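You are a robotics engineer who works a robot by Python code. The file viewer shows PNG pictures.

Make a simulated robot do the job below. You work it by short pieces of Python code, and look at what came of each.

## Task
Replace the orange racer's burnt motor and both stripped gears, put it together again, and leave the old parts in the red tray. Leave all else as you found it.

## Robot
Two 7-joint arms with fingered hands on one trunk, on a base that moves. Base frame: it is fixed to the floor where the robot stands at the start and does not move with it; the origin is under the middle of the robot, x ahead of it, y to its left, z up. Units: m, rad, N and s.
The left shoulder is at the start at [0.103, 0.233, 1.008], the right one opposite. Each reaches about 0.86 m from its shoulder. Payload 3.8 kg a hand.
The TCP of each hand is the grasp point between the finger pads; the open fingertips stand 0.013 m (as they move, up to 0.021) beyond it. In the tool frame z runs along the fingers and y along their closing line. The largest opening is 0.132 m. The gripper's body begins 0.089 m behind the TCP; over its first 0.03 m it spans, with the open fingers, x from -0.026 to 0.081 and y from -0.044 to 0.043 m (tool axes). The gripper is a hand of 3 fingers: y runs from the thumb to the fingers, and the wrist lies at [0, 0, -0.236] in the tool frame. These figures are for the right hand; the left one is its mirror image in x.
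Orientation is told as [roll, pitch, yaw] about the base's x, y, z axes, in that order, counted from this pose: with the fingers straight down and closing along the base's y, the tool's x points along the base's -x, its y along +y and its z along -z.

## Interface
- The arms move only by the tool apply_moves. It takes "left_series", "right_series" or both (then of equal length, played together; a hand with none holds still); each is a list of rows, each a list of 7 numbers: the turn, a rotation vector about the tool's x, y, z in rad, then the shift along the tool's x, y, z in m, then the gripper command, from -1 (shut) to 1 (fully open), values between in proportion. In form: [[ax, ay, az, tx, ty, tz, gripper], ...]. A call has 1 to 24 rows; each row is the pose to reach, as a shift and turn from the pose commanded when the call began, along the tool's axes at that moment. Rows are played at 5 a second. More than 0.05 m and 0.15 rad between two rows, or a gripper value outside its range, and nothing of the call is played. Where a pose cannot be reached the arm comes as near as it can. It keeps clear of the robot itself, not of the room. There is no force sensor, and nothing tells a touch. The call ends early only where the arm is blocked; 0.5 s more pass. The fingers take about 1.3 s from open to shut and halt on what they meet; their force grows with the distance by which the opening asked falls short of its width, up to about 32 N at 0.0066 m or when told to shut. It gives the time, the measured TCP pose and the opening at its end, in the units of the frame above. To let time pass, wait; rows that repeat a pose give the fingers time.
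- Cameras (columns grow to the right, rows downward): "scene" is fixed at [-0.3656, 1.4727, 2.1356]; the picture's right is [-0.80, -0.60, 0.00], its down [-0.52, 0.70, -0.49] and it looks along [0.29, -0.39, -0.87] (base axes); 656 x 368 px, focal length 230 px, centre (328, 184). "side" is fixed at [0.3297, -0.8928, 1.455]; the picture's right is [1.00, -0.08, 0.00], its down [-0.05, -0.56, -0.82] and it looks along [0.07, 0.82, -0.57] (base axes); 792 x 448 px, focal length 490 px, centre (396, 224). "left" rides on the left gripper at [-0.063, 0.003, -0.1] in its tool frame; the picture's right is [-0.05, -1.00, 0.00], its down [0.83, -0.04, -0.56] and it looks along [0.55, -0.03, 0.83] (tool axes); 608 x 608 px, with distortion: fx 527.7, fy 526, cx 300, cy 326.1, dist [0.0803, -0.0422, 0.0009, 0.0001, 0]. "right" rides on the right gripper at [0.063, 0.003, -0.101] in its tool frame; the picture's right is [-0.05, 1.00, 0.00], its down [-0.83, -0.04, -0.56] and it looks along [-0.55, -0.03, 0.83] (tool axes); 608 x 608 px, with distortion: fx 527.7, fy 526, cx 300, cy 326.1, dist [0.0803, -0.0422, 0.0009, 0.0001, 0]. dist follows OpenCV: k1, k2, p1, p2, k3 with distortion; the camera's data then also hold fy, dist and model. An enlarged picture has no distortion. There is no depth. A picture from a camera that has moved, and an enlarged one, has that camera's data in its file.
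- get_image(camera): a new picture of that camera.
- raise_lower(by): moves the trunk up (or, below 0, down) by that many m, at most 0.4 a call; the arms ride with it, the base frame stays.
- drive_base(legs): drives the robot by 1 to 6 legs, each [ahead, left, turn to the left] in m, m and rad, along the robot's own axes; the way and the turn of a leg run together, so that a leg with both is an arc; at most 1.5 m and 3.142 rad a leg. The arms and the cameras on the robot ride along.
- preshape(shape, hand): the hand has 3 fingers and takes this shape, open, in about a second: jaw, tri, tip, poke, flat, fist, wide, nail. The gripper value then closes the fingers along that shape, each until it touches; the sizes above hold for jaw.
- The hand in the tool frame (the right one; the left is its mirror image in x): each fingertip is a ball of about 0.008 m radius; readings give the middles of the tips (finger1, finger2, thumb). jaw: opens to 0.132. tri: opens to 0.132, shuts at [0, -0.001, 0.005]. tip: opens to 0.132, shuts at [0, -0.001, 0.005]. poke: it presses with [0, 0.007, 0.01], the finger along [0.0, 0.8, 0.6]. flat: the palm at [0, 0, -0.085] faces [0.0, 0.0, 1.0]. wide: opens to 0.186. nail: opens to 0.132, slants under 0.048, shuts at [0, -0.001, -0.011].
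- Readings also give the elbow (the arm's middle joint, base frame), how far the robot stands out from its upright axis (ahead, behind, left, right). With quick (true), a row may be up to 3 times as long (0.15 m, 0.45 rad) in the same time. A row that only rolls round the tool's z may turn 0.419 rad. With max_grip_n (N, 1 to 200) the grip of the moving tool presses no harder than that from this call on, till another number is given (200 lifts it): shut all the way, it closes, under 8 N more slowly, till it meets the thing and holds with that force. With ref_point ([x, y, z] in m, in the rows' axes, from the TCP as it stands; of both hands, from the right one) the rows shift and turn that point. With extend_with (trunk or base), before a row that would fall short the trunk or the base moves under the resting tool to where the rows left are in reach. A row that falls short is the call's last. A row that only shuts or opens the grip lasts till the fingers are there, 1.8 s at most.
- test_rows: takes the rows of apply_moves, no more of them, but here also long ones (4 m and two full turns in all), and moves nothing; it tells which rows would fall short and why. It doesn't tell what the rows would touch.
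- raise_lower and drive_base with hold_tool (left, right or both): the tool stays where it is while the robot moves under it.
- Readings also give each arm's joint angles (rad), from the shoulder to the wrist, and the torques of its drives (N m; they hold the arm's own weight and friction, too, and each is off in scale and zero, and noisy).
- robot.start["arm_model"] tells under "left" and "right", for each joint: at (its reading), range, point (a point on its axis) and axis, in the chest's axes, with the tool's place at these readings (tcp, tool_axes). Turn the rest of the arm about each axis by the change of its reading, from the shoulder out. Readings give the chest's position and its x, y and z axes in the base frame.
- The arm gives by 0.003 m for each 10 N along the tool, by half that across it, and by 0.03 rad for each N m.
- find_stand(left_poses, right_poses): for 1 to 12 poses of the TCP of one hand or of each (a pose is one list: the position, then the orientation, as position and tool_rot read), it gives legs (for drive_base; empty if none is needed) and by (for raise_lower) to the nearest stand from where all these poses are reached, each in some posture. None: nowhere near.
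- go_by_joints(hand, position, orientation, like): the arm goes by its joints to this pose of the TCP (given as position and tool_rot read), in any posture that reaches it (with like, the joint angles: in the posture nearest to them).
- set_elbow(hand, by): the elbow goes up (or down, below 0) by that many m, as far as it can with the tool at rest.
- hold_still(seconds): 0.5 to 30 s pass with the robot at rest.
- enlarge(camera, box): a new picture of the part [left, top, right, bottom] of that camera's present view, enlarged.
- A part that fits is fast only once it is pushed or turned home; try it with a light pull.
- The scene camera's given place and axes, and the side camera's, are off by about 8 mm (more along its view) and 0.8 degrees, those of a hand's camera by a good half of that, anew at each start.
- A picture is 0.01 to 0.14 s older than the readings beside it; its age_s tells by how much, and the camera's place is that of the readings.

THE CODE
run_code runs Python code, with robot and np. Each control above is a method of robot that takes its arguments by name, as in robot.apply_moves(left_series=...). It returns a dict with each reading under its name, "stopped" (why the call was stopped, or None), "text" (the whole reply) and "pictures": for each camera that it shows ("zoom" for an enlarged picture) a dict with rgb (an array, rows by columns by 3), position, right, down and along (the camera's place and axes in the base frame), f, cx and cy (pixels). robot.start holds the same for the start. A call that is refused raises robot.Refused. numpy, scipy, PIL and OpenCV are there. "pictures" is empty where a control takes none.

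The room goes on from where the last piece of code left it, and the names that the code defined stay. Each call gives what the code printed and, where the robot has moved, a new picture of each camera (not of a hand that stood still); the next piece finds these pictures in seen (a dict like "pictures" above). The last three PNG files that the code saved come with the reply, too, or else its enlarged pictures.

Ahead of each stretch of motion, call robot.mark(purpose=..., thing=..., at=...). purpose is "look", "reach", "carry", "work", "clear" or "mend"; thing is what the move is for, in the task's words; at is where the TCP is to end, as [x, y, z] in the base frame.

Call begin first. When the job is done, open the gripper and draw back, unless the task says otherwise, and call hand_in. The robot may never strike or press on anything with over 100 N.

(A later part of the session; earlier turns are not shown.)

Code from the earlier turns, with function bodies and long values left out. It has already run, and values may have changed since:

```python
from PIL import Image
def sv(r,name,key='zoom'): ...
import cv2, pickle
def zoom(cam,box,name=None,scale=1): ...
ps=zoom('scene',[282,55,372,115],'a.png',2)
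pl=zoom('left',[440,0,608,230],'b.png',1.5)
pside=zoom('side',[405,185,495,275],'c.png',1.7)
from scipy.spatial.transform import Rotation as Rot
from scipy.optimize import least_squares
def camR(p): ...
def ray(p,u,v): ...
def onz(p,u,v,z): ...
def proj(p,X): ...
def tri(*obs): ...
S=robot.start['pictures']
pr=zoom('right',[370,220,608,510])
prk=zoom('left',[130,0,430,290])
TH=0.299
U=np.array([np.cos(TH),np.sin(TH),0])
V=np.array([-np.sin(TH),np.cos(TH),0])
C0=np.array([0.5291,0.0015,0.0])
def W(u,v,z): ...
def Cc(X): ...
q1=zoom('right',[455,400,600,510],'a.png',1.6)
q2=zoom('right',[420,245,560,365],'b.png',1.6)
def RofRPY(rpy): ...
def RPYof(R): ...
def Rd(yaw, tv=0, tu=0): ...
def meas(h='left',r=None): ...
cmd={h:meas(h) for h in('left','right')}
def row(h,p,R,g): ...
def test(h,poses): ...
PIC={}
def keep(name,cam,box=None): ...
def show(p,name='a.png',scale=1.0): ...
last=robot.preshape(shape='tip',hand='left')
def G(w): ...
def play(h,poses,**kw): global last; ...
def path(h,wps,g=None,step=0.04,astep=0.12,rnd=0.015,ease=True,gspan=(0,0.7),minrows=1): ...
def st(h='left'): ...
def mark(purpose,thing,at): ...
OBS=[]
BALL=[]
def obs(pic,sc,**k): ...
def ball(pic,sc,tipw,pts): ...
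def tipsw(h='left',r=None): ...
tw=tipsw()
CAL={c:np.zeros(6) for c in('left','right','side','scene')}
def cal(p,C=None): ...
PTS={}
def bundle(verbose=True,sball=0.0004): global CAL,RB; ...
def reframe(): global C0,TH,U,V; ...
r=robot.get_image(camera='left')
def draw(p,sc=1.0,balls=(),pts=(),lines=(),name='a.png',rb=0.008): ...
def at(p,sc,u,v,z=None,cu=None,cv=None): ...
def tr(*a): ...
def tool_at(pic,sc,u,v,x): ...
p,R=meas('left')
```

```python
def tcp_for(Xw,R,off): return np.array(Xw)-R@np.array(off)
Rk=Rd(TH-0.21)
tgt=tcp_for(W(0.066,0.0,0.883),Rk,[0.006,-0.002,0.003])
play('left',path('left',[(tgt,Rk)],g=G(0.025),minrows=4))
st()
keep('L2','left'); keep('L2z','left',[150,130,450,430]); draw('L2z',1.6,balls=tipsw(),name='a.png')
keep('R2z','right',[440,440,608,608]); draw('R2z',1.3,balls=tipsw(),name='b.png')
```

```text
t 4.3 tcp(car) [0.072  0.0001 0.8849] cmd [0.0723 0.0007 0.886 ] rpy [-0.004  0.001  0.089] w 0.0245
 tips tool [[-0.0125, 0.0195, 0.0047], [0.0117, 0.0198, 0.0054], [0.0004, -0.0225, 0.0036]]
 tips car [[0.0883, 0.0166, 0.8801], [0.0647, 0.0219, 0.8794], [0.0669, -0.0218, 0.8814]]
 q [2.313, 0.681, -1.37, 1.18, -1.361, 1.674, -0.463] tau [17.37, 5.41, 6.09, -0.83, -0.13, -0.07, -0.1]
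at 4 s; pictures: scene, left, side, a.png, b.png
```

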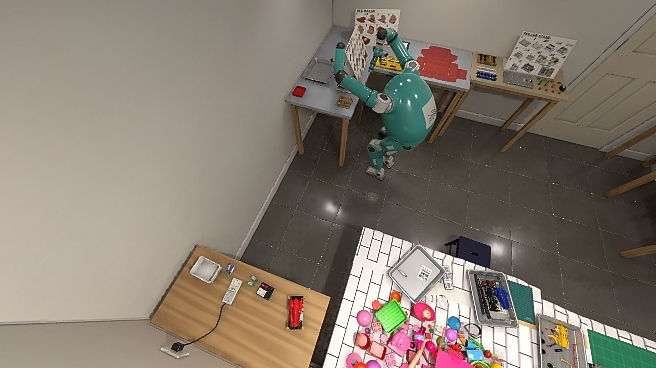

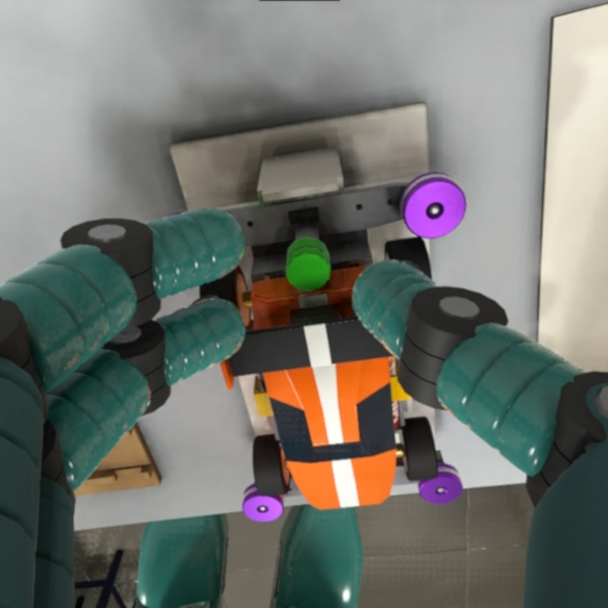

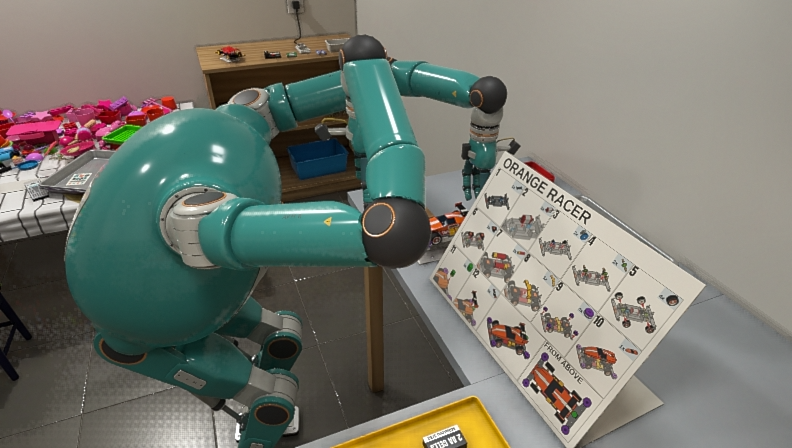

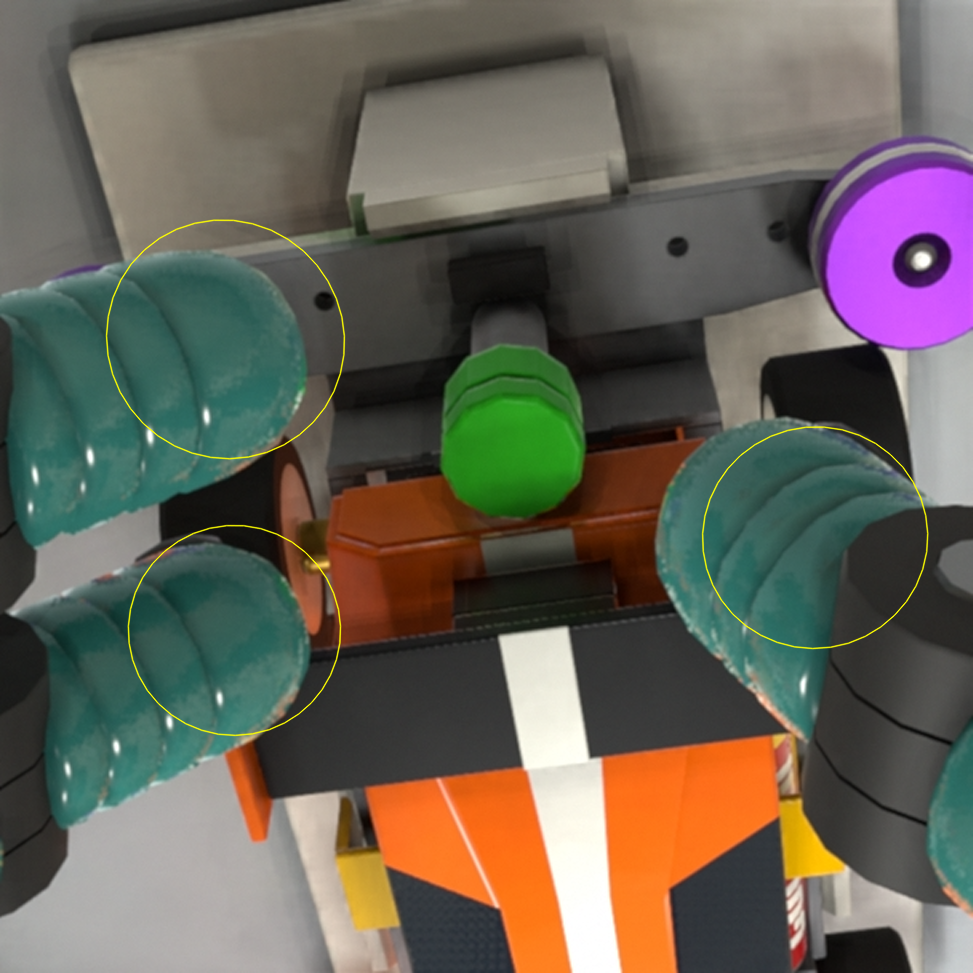

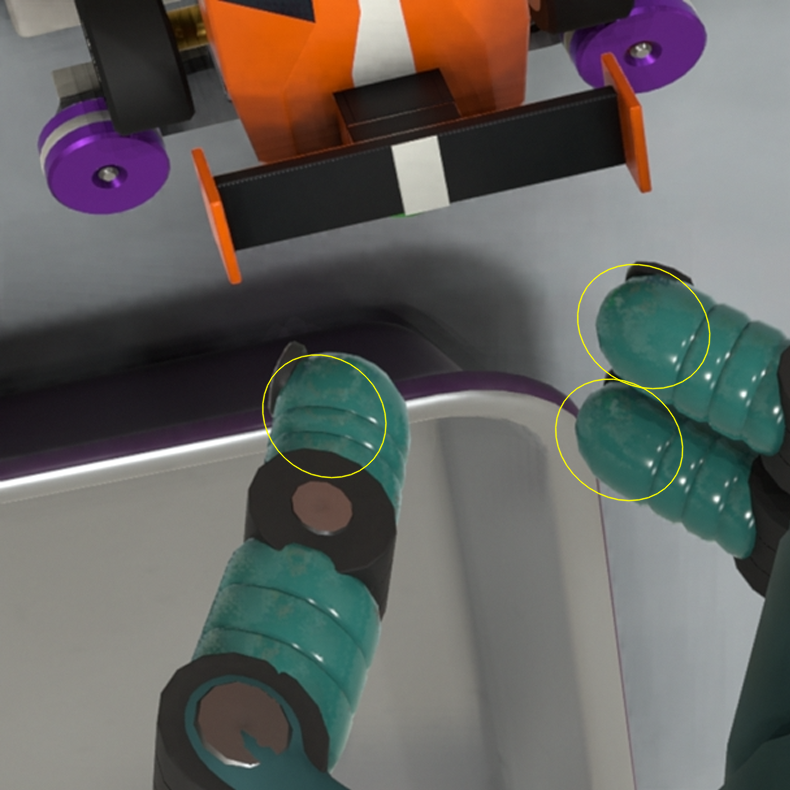

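```python
def rest():
    global last
    last=robot.hold_still(seconds=0.5); return last
rest(); st()
MOUNT={}
for h in('left','right'):
    p,R=meas(h,robot.start); c=S[h]; MOUNT[h]=(R.T@(c['position']-p),R.T@camR(c)); print(h,MOUNT[h])
def handof(p):
    t,Rm=MOUNT[p['cam']]; R=Rot.from_matrix(camR(p)@Rm.T).as_matrix(); return np.array(p['position'])-R@t,R
for k in('L1','L1_rear','L2','L2z'):
    p,R=handof(PIC[k]); print(k,Cc(p),RPYof(R),Cc(PIC[k]['hand'][0]))
keep('L2z','left',[150,130,450,430]); draw('L2z',1.6,balls=tipsw(),name='a.png')
keep('R2z','right',[440,440,608,608]); draw('R2z',1.3,balls=tipsw(),name='b.png')
```

```text
t 4.8 tcp(car) [0.072  0.0001 0.8851] cmd [0.0723 0.0007 0.886 ] rpy [-0.001  0.004  0.091] w 0.0245
 tips tool [[-0.0125, 0.0195, 0.0047], [0.0117, 0.0198, 0.0054], [0.0004, -0.0225, 0.0036]]
 tips car [[0.0883, 0.0166, 0.8803], [0.0647, 0.0219, 0.8797], [0.0669, -0.0218, 0.8815]]
 q [2.313, 0.677, -1.37, 1.176, -1.36, 1.676, -0.463] tau [18.48, 4.42, 5.57, -0.73, -0.06, 0.02, 0.0]
left (array([-0.0629,  0.0028, -0.1007]), array([[-0.051 ,  0.8294,  0.5564],
       [-0.9987, -0.0434, -0.0268],
       [ 0.0019, -0.557 ,  0.8305]]))
right (array([ 0.0629,  0.0047, -0.1014]), array([[-0.0516, -0.8312, -0.5537],
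       [ 0.9987, -0.042 , -0.0302],
       [ 0.0018, -0.5544,  0.8323]]))
L1 [0.0746 0.0027 0.9196] [-0.0004  0.0026  0.303 ] [0.0736 0.003  0.9195]
L1_rear [0.0746 0.0027 0.9196] [-0.0004  0.0026  0.303 ] [0.0736 0.003  0.9195]
L2 [0.0733 0.0018 0.8853] [-0.0043 -0.0009  0.0891] [0.072  0.0001 0.8849]
L2z [0.0733 0.0018 0.8853] [-0.0043 -0.0009  0.0891] [0.072  0.0001 0.8849]
at 5 s; pictures: scene, side, a.png, b.png
```

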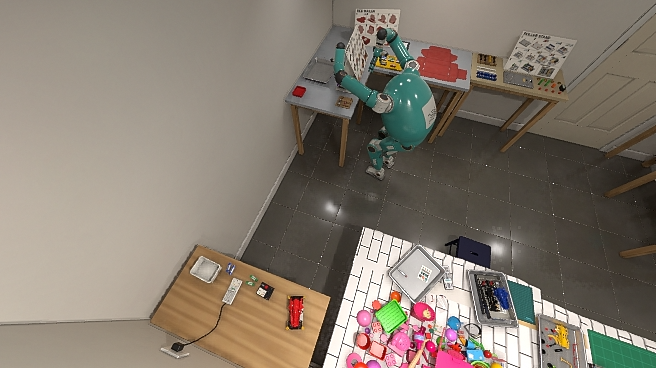

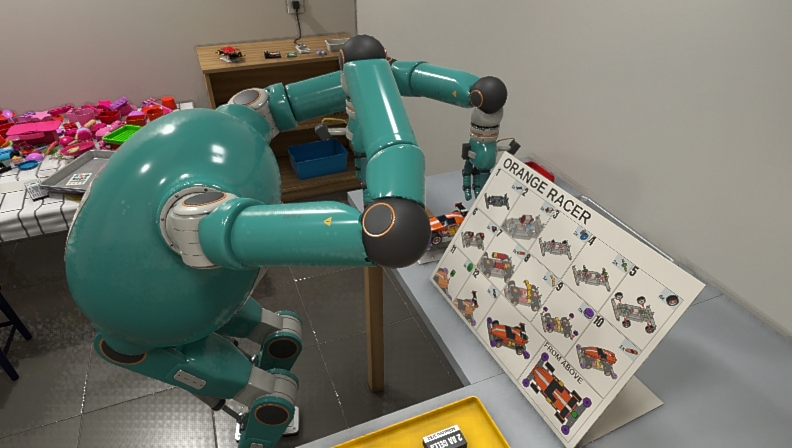

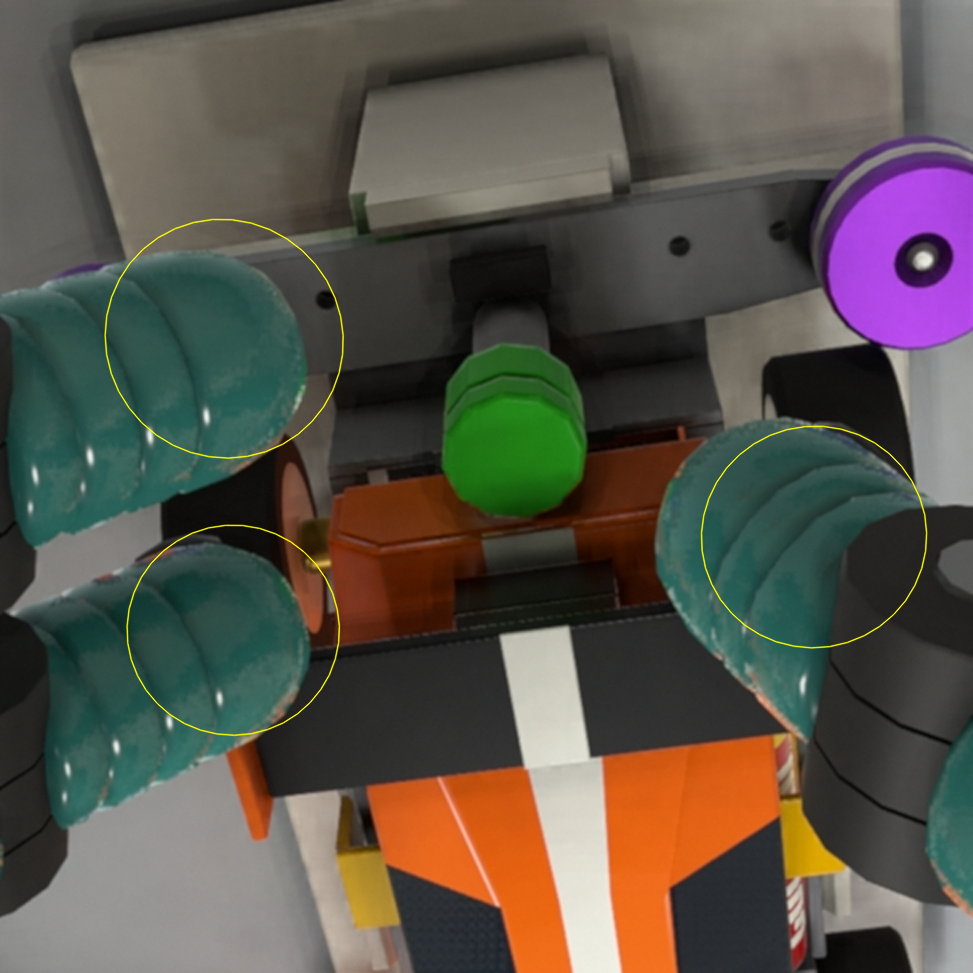

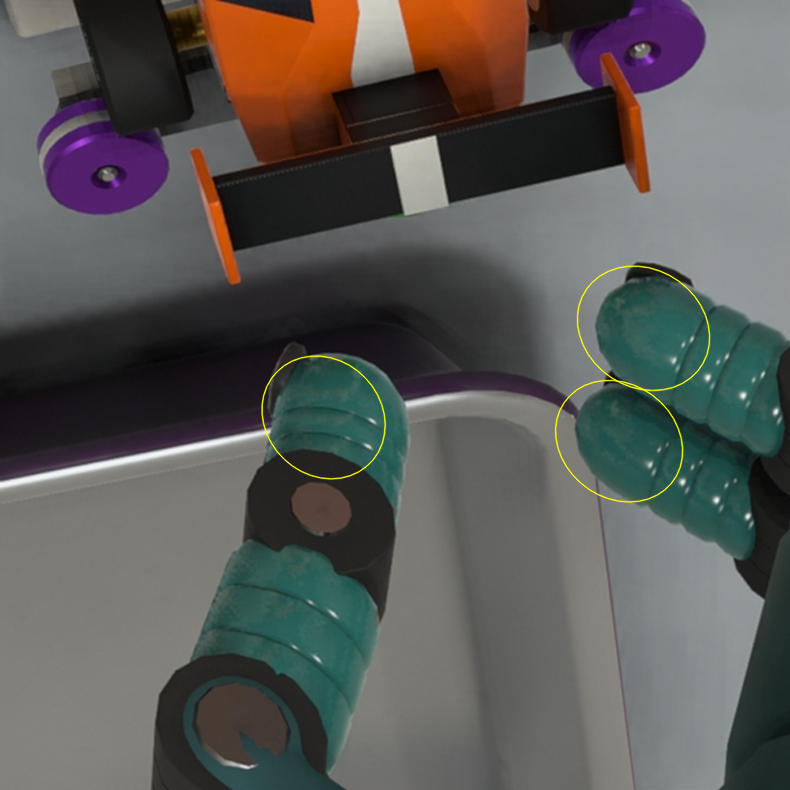

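```python
MOUNT['left']=(np.array([-0.063,0.003,-0.1005]),MOUNT['left'][1]); MOUNT['right']=(np.array([0.063,0.003,-0.101]),MOUNT['right'][1])
def tipsv(pic,tips=None):
    p,R=handof(PIC[pic]); return [p+R@np.array(t) for t in (tips if tips is not None else last[PIC[pic]['cam']+'_fingertips'])]
p,R=handof(PIC['L2z']); print(Cc(p),RPYof(R))
print(PIC['R2z']['position'],PIC['R0']['position'],PIC['R2z']['along'],PIC['R0']['along'])
BALL.clear()
tw=tipsv('L2z',[[-0.012,0.0196,0.005],[0.012,0.0196,0.005],[0,-0.0225,0.0038]])
ball('L2z',1.6,tw[0],[(190,252),(240,262),(280,295),(305,365),(297,410),(270,450)])
ball('L2z',1.6,tw[1],[(205,544),(255,554),(290,587),(309,640),(300,685),(272,722)])
ball('L2z',1.6,tw[2],[(778,418),(715,436),(676,478),(656,545),(664,597)])
ball('R2z',1.3,tw[0],[(576,430),(585,405),(610,386),(590,465)])
ball('R2z',1.3,tw[1],[(596,325),(604,300),(630,280),(610,360)])
ball('R2z',1.3,tw[2],[(330,353),(375,368),(400,395),(409,425)])
obs('L2z',1.6,rM=(922,259),hrP1=(325,299),hrM1=(679,245),hrM2=(780,231),wsRP=(501,635),wsRM=(571,627),wsFP=(526,768),wsFM=(591,759),ck2P=(502,908),ck2M=(671,889),plRP=(73,49))
obs('L1_rear',1.6,hrP1=(325,307),hrM1=(641,323),hrM2=(729,327),plRP=(114,42))
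obs('L2',1,fP=(262.5,509),fM=(441,489.5))
obs('R2z',1.3,rP=(641,50),rM=(107,174),wsFM=(391,147),wsFP=(436,137),wsRM=(404,214),wsRP=(449,206))
bundle(); reframe()
print('lock top',tr(('L1_rear',1.6,482,466),('L2z',1.6,514,453)))
draw('L2z',1.6,balls=tw,pts=[PTS[k] for k in('rM','hrP1','hrM1','wsRP','wsFM')],name='a.png',rb=RB)
```

```text
[0.0731 0.0016 0.8857] [-0.0019  0.0005  0.0911]
[ 0.2884 -0.1185  1.0997] [ 0.2884 -0.1185  1.0997] [ 0.5546 -0.0302 -0.8316] [ 0.5545 -0.0302 -0.8317]
rms 0.44 ball 0.0084 1.07
{'left': [-0.0011, -0.0014, -0.0001, 0.0021, 0.0013, -0.001], 'right': [0.0013, -0.0031, -0.0018, -0.0029, -0.0, -0.0009], 'side': [-0.0, 0.0, 0.0, 0.0, -0.0, -0.0], 'scene': [-0.0, -0.0, -0.0, -0.0, 0.0, 0.0]}
worst [('L2', 'fP', [2.1, -0.0]), ('L1_front', 'clipFM', [-1.3, 0.0]), ('q1', 'rP', [1.1, -0.1]), ('q1', 'clipFM', [-1.1, 0.5])]
rP [0.0676 0.0388 0.833 ]
rM [ 0.0676 -0.0412  0.8331]
wsRP [0.052  0.0018 0.8639]
wsRM [ 0.0519 -0.0043  0.8637]
wsFP [0.0371 0.0018 0.8639]
wsFM [ 0.0371 -0.0042  0.8638]
fP [-0.0643  0.0387  0.8331]
fM [-0.0638 -0.0412  0.8329]
ckP [-0.0004  0.0066  0.8597]
ckM [-0.0003 -0.0093  0.8596]
ck2P [0.0155 0.0073 0.8585]
ck2M [ 0.0155 -0.0099  0.8586]
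stP [-0.0181  0.0022  0.8512]
stM [-0.0181 -0.0047  0.8511]
clipRM [ 0.0079 -0.0301  0.8376]
clipFM [-0.0044 -0.0302  0.8374]
hfP1 [-0.0653  0.0168  0.8236]
plFP [-0.0833  0.0458  0.7841]
hrP1 [0.0685 0.0171 0.8232]
hrM1 [ 0.068  -0.0192  0.8216]
hrM2 [ 0.0688 -0.0291  0.8237]
plRP [0.0868 0.0471 0.7802]
frame [ 0.5287 -0.0019  0.    ] 0.30038254668675113
lock top (array([0.0596, 0.0001, 0.8487]), [0.0001, 0.0001])
at 5 s; pictures: a.png
```

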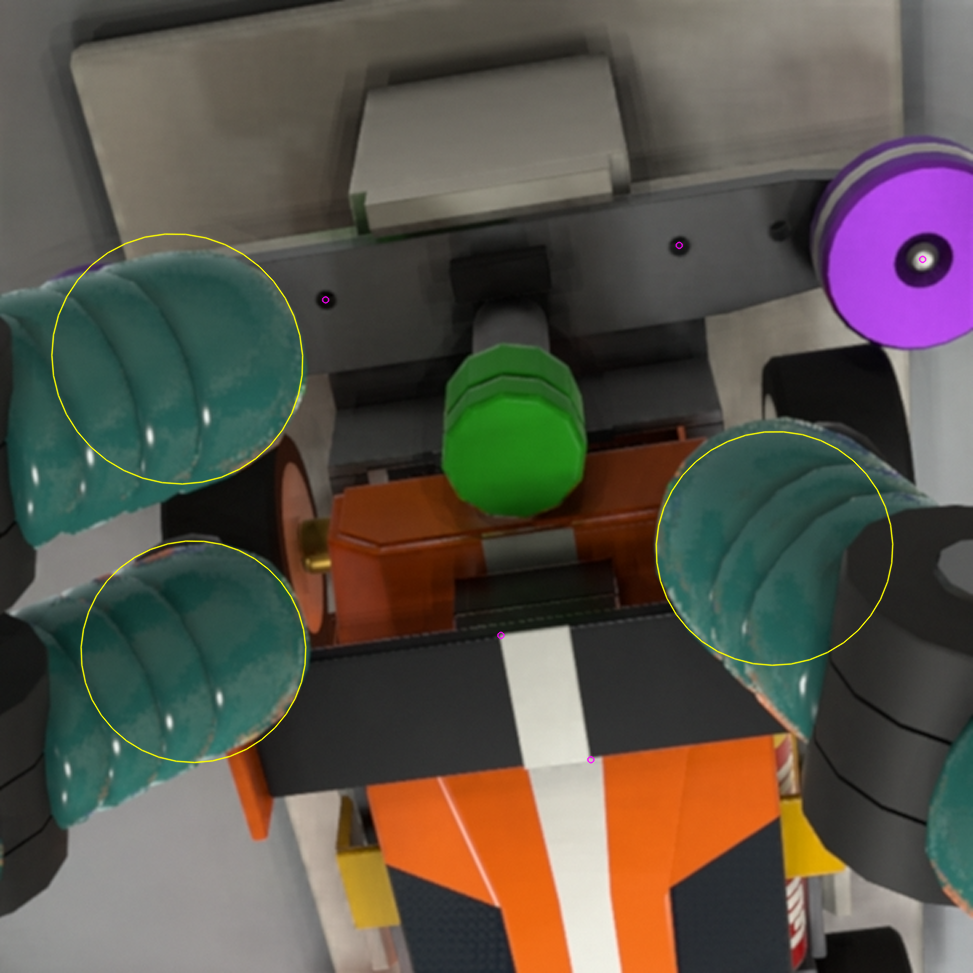

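```python
show(keep('L2k','left',[235,190,385,340]),'a.png',1.6)
show(keep('R2k','right',[490,445,570,505]),'b.png',1.3)
p=zoom('side',[440,255,500,315],'c.png',1.5)
```

```text
at 5 s; pictures: a.png, b.png, c.png
```

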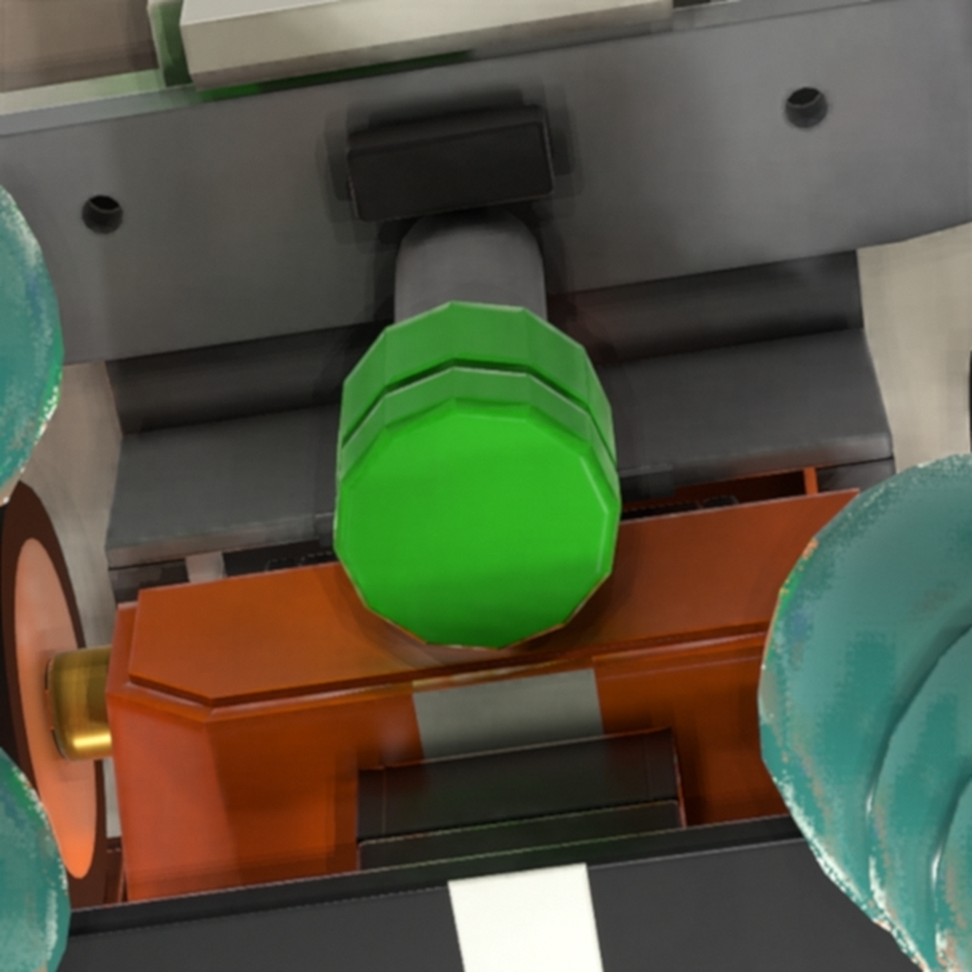

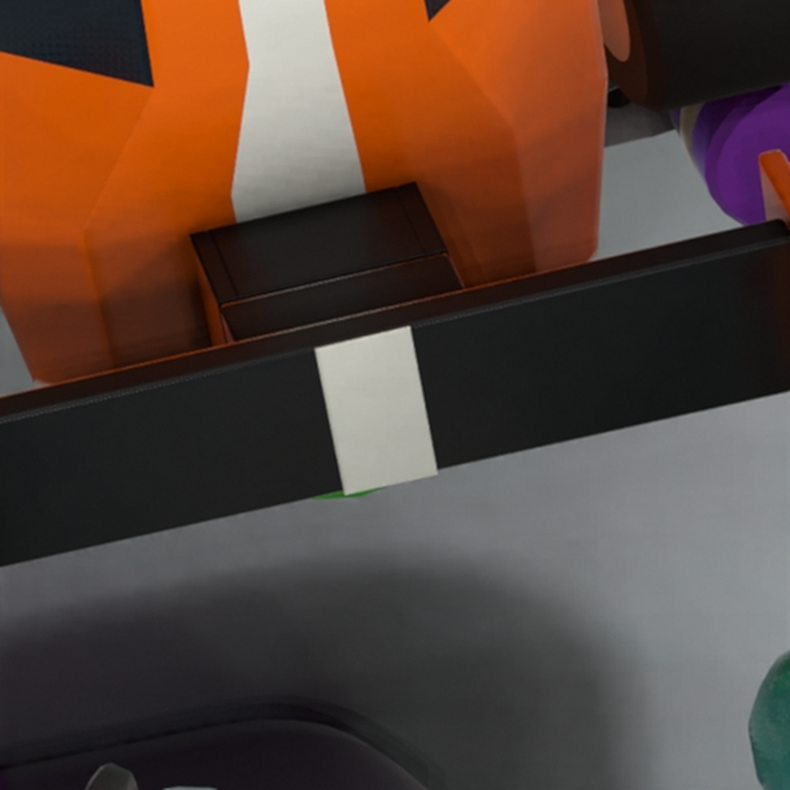

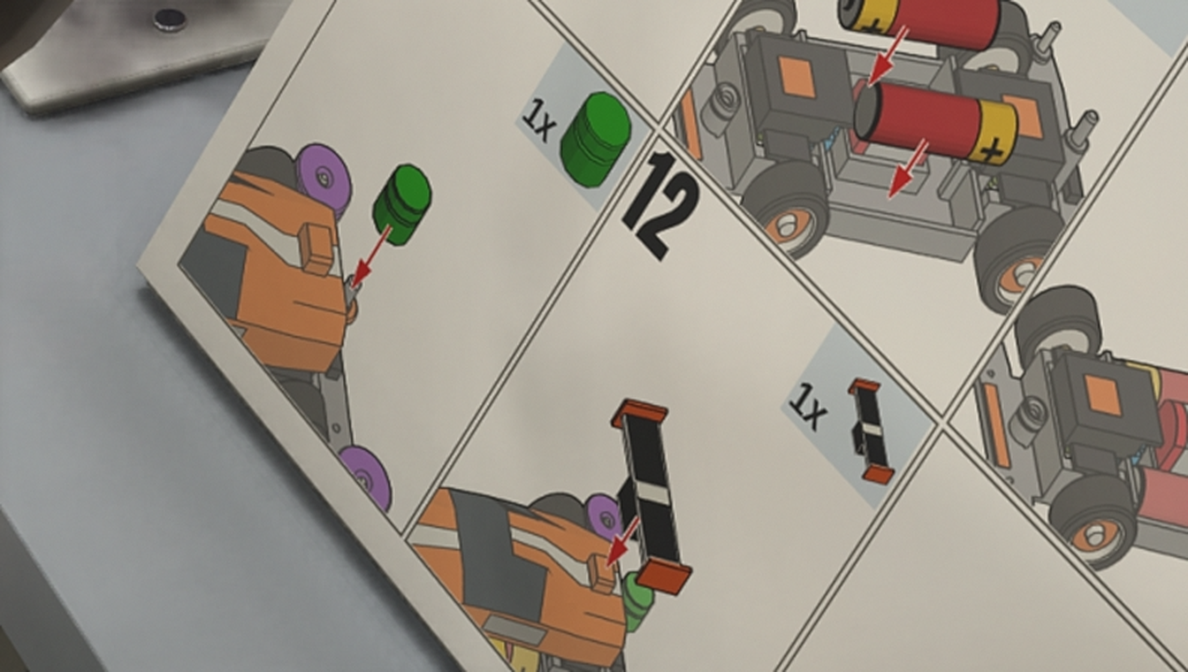

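```python
X,e=tr(('L2k',1.6,490,402),('R2k',1.3,350,497)); print('lock rear top edge',X,e)
zt=X[2]
print('top sides',at('L2k',1.6,336,530,z=zt),at('L2k',1.6,620,510,z=zt),at('L2k',1.6,478,648,z=zt))
print('bottom rear',at('L2k',1.6,485,303,cu=X[0]),'groove',at('L2k',1.6,487,363,cu=X[0]))
print('pillar base',at('L2k',1.6,470,209,z=0.8232),at('L2k',1.6,395,270,z=0.826),at('L2k',1.6,544,260,z=0.826))
print('body tail corner M',tr(('L1_rear',1.6,652,524),('R2k',1.3,37,381)))
print('body tail corner P',tr(('L2k',1.6,108,686),('R2k',1.3,595,262)))
print('endplate P front top',tr(('L2z',1.6,258,839),('q1',1.6,800,532)),'front bottom',at('q1',1.6,760,460,cv=0.0275),'rear top',at('q1',1.6,815,655,cv=0.0275))
print('endplate M', at('q1',1.6,196,680,z=0.868),at('q1',1.6,225,785,z=0.868))
for k in('wsRP','wsFP','rP','hrP1'): print(k,Cc(PTS[k]))
```

```text
lock rear top edge [ 0.0669 -0.0011  0.8517] [0.0004, 0.0004]
top sides [0.0618 0.0063 0.8517] [ 0.0608 -0.0064  0.8517] [0.0547 0.0009 0.8517]
bottom rear [ 0.0669 -0.0014  0.8412] groove [ 0.0669 -0.0014  0.8476]
pillar base [ 0.0641 -0.0004  0.8232] [0.0626 0.0037 0.826 ] [ 0.0619 -0.0039  0.826 ]
body tail corner M (array([ 0.0532, -0.0187,  0.8473]), [0.0001, 0.0001])
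body tail corner P (array([0.0533, 0.0187, 0.8479]), [0.0001, 0.0001])
endplate P front top (array([0.0339, 0.0278, 0.8674]), [0.0002, 0.0002]) front bottom [0.0336 0.0275 0.8587] rear top [0.0514 0.0275 0.8676]
endplate M [ 0.0346 -0.028   0.868 ] [ 0.0509 -0.0279  0.868 ]
wsRP [0.0503 0.003  0.8639]
wsFP [0.0354 0.003  0.8639]
rP [0.0658 0.04   0.833 ]
hrP1 [0.0668 0.0183 0.8232]
at 5 s; pictures: none, as the robot has not moved
```

```python
def loc(h='left',name=None):
    p=keep(name or '_'+h,h); return handof(p)
def st(h='left',name=None):
    p,R=loc(h,name); tips=np.array(last[h+'_fingertips'])
    print('t',last['t'],'vis',Cc(p),'read',Cc(meas(h)[0]),'cmd',Cc(cmd[h][0]),'rpy',RPYof(R),'w',last[h+'_grip_width'])
    print(' tips tool',tips.tolist(),'car',[Cc(p+R@t).round(4).tolist() for t in tips])
    print(' tau',last[h+'_joint torques'],'q',last[h+'_joint angles'])
    return p,R
p,R=loc(); OFF=p-cmd['left'][0]; print(OFF)
Rw=Rd(TH); gw=W(0.0425,0.001,0.8677)
mark('reach',"the orange racer's wing",gw)
ps_=path('left',[(W(0.060,0.001,0.893)-OFF,Rw),(W(0.0425,0.001,0.886)-OFF,Rw),(gw-OFF,Rw)],g=G(0.070),gspan=(0,0.4),minrows=10,rnd=0.008)
play('left',ps_)
st(name='L3')
draw(keep('R3z','right',[430,420,608,598]),1.3,name='b.png')
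```

```text
[ 0.0005  0.0011 -0.0003]
t 7.0 vis [0.0404 0.0015 0.8677] read [ 0.0418 -0.001   0.8673] cmd [0.0417 0.0001 0.868 ] rpy [-0.0018 -0.0016  0.2967] w 0.0696
 tips tool [[-0.0124, 0.0424, 0.005], [0.0124, 0.0429, 0.0045], [-0.0006, -0.0437, 0.0044]] car [[0.053, 0.0438, 0.8626], [0.0282, 0.0444, 0.8631], [0.0409, -0.0422, 0.8634]]
 tau [17.56, 4.75, 5.52, -0.78, -0.06, 0.01, -0.1] q [2.293, 0.703, -1.377, 1.326, -1.36, 1.632, -0.143]
at 7 s; pictures: scene, left, side, b.png
```

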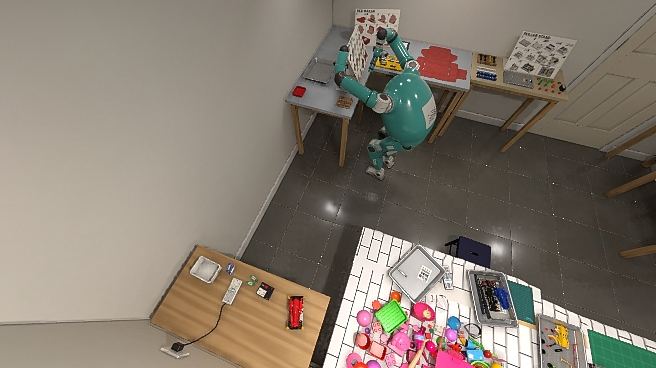

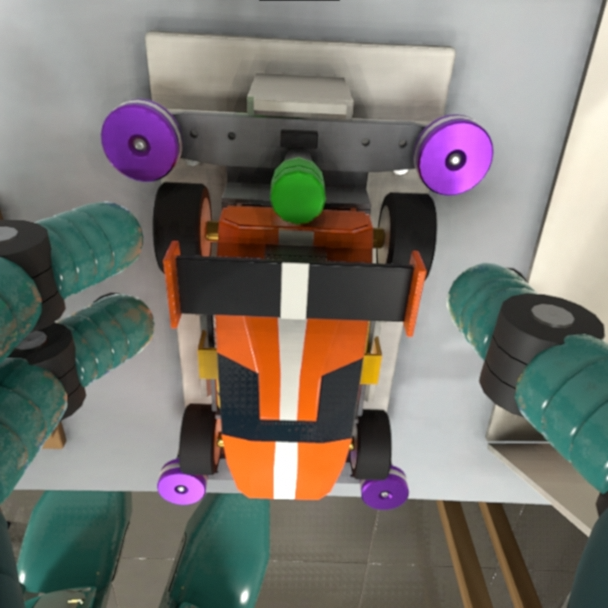

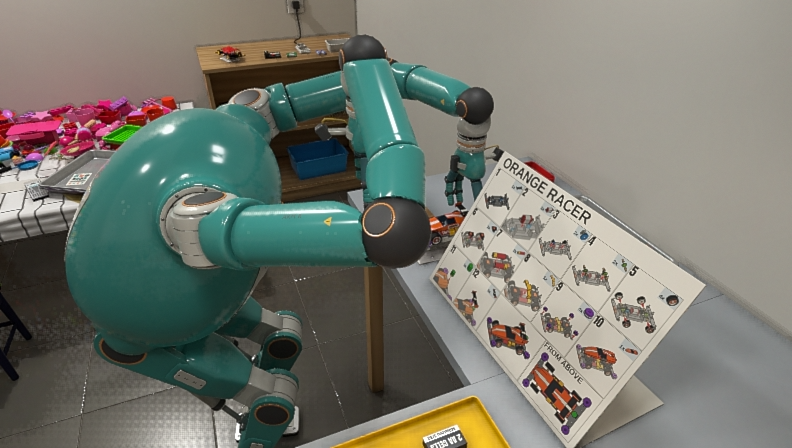

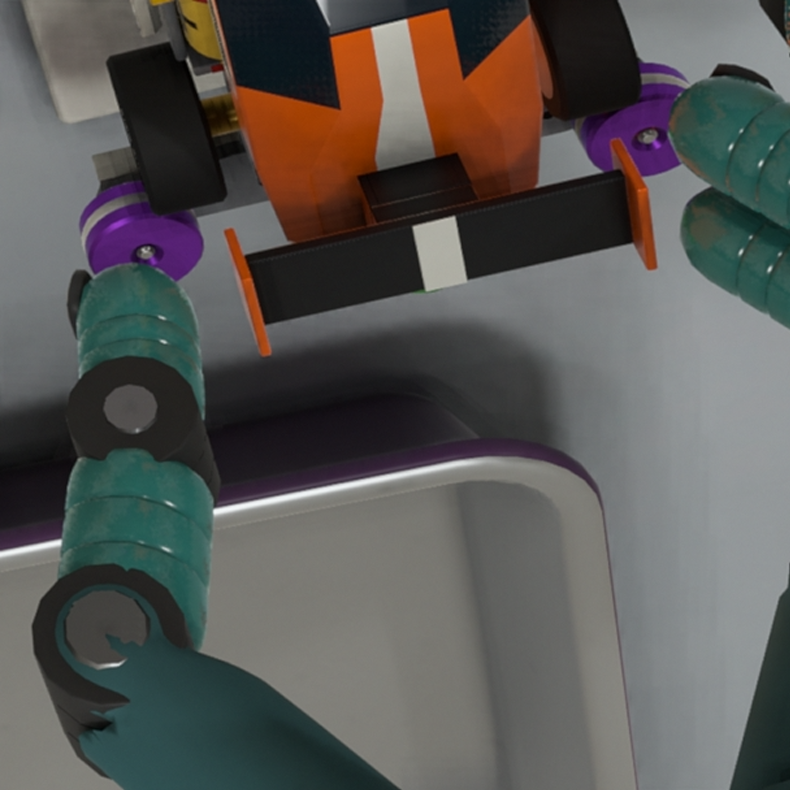

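```python
keep('L3z','left',[90,20,510,440])
tw=tipsv('L3z')
draw('L3z',1.7,balls=tw,pts=[PTS[k] for k in PTS],name='a.png')
draw('R3z',1.3,balls=tw,pts=[PTS[k] for k in PTS],name='b.png')
```

```text
at 7 s; pictures: a.png, b.png
```

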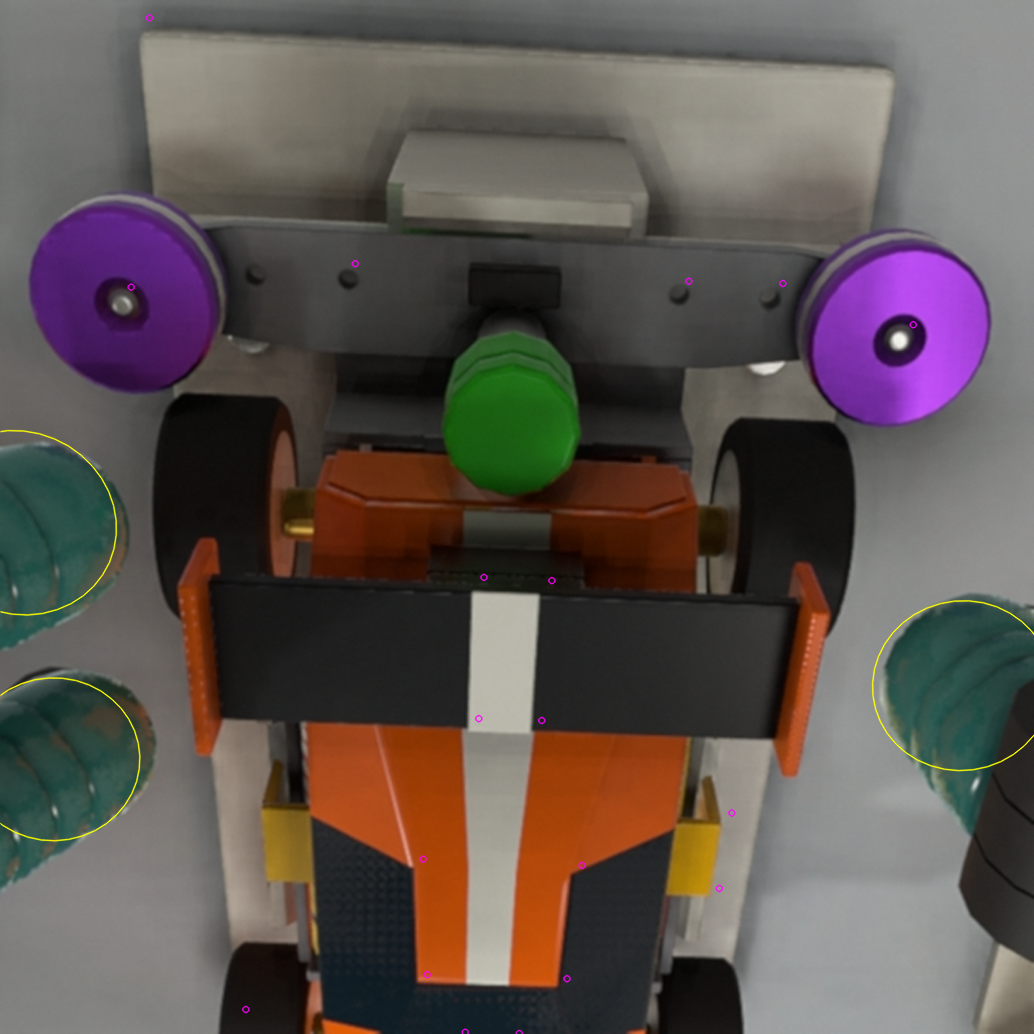

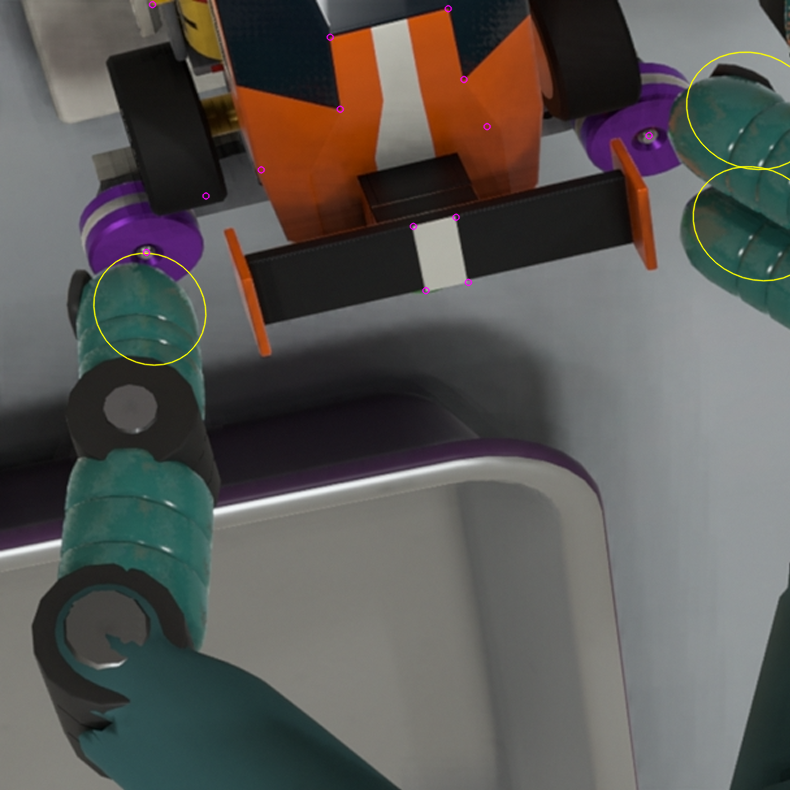

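```python
def projN(p,X):
    c=(np.asarray(X)-p['position'])@camR(p); x,y=c[...,0]/c[...,2],c[...,1]/c[...,2]
    fx=p['f']; fy=p.get('fy',fx)
    if 'dist' in p:
        k1,k2,p1,p2,k3=p['dist']; r2=x*x+y*y; s=1+k1*r2+k2*r2*r2
        x,y=x*s+2*p1*x*y+p2*(r2+2*x*x), y*s+p1*(r2+2*y*y)+2*p2*x*y
    return np.stack([fx*x+p['cx'],fy*y+p['cy']],-1)
def rect(q,Xc,half,res=0.0001,e1=None,e2=None):
    e1=-V if e1 is None else e1; e2=-U if e2 is None else e2
    n=int(round(half/res)); a=np.arange(-n,n+1)*res
    Xs=Xc+a[None,:,None]*e1+a[:,None,None]*e2; uv=projN(q,Xs).astype(np.float32)
    return cv2.remap(q['rgb'],uv[...,0],uv[...,1],cv2.INTER_CUBIC,borderValue=(0,0,0)),Xs
def disc(r,R_,res=0.0001):
    n=int(round(R_/res)); y,x=np.mgrid[-n:n+1,-n:n+1]*res
    return cv2.GaussianBlur((np.hypot(x,y)<r).astype(np.float32),(0,0),2)
def detect(q,n,X,search=0.0035):
    uv=projN(q,X); H,Wd=q['rgb'].shape[:2]
    if not(8<uv[0]<Wd-8 and 8<uv[1]<H-8) or (X-q['position'])@q['along']<0.03: return None
    hole=n[0]=='h'; Rt=0.002 if hole else 0.0032
    im,Xs=rect(q,X,search+Rt); f=im.astype(np.float32)
    if hole: s=-f.mean(2); T=disc(0.001,Rt)
    else: s=(f[...,1]+6)/((f[...,0]+f[...,2])/2+20); T=disc(0.0013,Rt)
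    m=cv2.matchTemplate(s.astype(np.float32),T,cv2.TM_CCOEFF_NORMED); j,i=np.unravel_index(m.argmax(),m.shape); k=T.shape[0]//2
    if m[j,i]<0.75 or min(i,j)==0 or max(i,j)==m.shape[0]-1: return None
    pt=f[j:j+2*k+1,i:i+2*k+1]; mean=pt[T<0.05].mean(0)
    if hole and (abs(mean[1]-mean[0])>14 or pt[T>0.9].mean()>0.8*mean.mean()): return None
    if not hole and not(mean[2]>1.5*mean[1]): return None
    return projN(q,Xs[j+k,i+k])
POSE={}   # per-rest-pose correction (camera axes), keyed by the given camera place
def pk(p): return (p['cam'],)+tuple(np.round(np.r_[p['position'],p['along']],4))
def cal(p,C=None,PO=None):
    if isinstance(p,str): p=PIC[p]
    R=camR(p); pos=np.array(p['position']); q=dict(p)
    for d in ((PO or POSE).get(pk(p),np.zeros(6)),(C or CAL)[p['cam']]):
        pos=pos+R@d[3:]; R=R@Rot.from_rotvec(d[:3]).as_matrix()
    q['position']=pos; q['right'],q['down'],q['along']=R.T; return q
def hand(p,PO=None):
    if isinstance(p,str): p=PIC[p]
    return handof(cal(p,{p['cam']:np.zeros(6)},PO))
zb=0.8232
LM={'rP':(0.0659,0.04,0.833),'rM':(0.0659,-0.04,0.833),'fP':(-0.0659,0.04,0.833),'fM':(-0.0659,-0.04,0.833),
    'hrP1':(0.067,0.018,zb),'hrM1':(0.067,-0.018,zb),'hrP2':(0.067,0.028,zb),'hrM2':(0.067,-0.028,zb),
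    'hfP1':(-0.067,0.018,zb),'hfM1':(-0.067,-0.018,zb),'hfP2':(-0.067,0.028,zb),'hfM2':(-0.067,-0.028,zb)}
OBS[:]=[o for o in OBS if o[1] not in LM]
for k in ['L1','L1_rear','L1_front','L2','L2z','L2k','L3','L3z','pl','L0_car','R0_front','R0_rear','q1','q2','pr','R3z']:
    q=cal(k); f=[]
    for n,c in LM.items():
        uv=detect(q,n,W(*c))
        if uv is not None: OBS.append((k,n,uv[0],uv[1])); f.append((n,(np.round(1000*(at(k,1,uv[0],uv[1],z=c[2])-c)[:2],1)).tolist()))
    print(k,f)
```

```text
L1 [('rP', [-0.0, 0.3]), ('rM', [0.1, 0.2]), ('fP', [-0.1, -0.0]), ('fM', [0.5, 0.3]), ('hrP1', [-0.2, 0.3]), ('hrM1', [-0.1, 0.3])]
L1_rear [('rP', [-0.1, 0.3]), ('rM', [0.1, 0.1]), ('hrP1', [-0.3, 0.2]), ('hrM1', [-0.2, 0.1])]
L1_front [('fP', [-0.1, -0.2]), ('fM', [0.3, -0.0])]
L2 [('rM', [0.2, 0.2]), ('fP', [0.4, 0.4]), ('fM', [0.6, 0.6]), ('hrP1', [-0.1, 0.3]), ('hrM1', [-0.0, 0.2])]
L2z [('rM', [0.1, 0.0]), ('hrP1', [-0.2, 0.2]), ('hrM1', [-0.2, 0.0])]
L2k [('hrP1', [-0.2, 0.2]), ('hrM1', [-0.2, 0.0])]
L3 [('rP', [-1.6, 1.0]), ('rM', [-1.6, 1.2]), ('fP', [-1.2, 0.9]), ('fM', [-0.6, 1.5]), ('hrP1', [-2.0, 1.1]), ('hrM1', [-2.1, 0.9])]
L3z [('rP', [-1.6, 1.0]), ('rM', [-1.5, 1.2]), ('hrP1', [-2.0, 1.1]), ('hrM1', [-2.0, 1.0])]
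pl [('fP', [-0.4, -0.0]), ('hfP1', [-0.4, -0.2])]
L0_car [('fP', [-0.4, -0.0]), ('hfP1', [-0.4, -0.2])]
R0_front [('fP', [-0.1, -0.0]), ('fM', [0.0, 0.1]), ('hfP1', [0.4, -0.0]), ('hfM1', [0.5, -0.0]), ('hfP2', [0.5, -0.0]), ('hfM2', [0.5, 0.1])]
R0_rear [('rP', [-0.2, -0.0]), ('rM', [-0.0, 0.0])]
q1 [('rP', [-0.2, -0.0]), ('rM', [-0.0, 0.0])]
q2 [('fP', [0.0, -0.0]), ('hfP1', [0.5, -0.0]), ('hfM1', [0.5, 0.1]), ('hfP2', [0.5, -0.0]), ('hfM2', [0.5, 0.1])]
pr [('rP', [-0.5, -0.1]), ('rM', [-0.2, -0.1]), ('fP', [-0.1, -0.1]), ('fM', [-0.1, 0.1]), ('hfP1', [0.4, -0.0]), ('hfM1', [0.4, -0.0]), ('hfP2', [0.4, -0.0]), ('hfM2', [0.4, -0.0])]
R3z [('rP', [0.0, -0.4])]
at 7 s; pictures: none, as the robot has not moved
```

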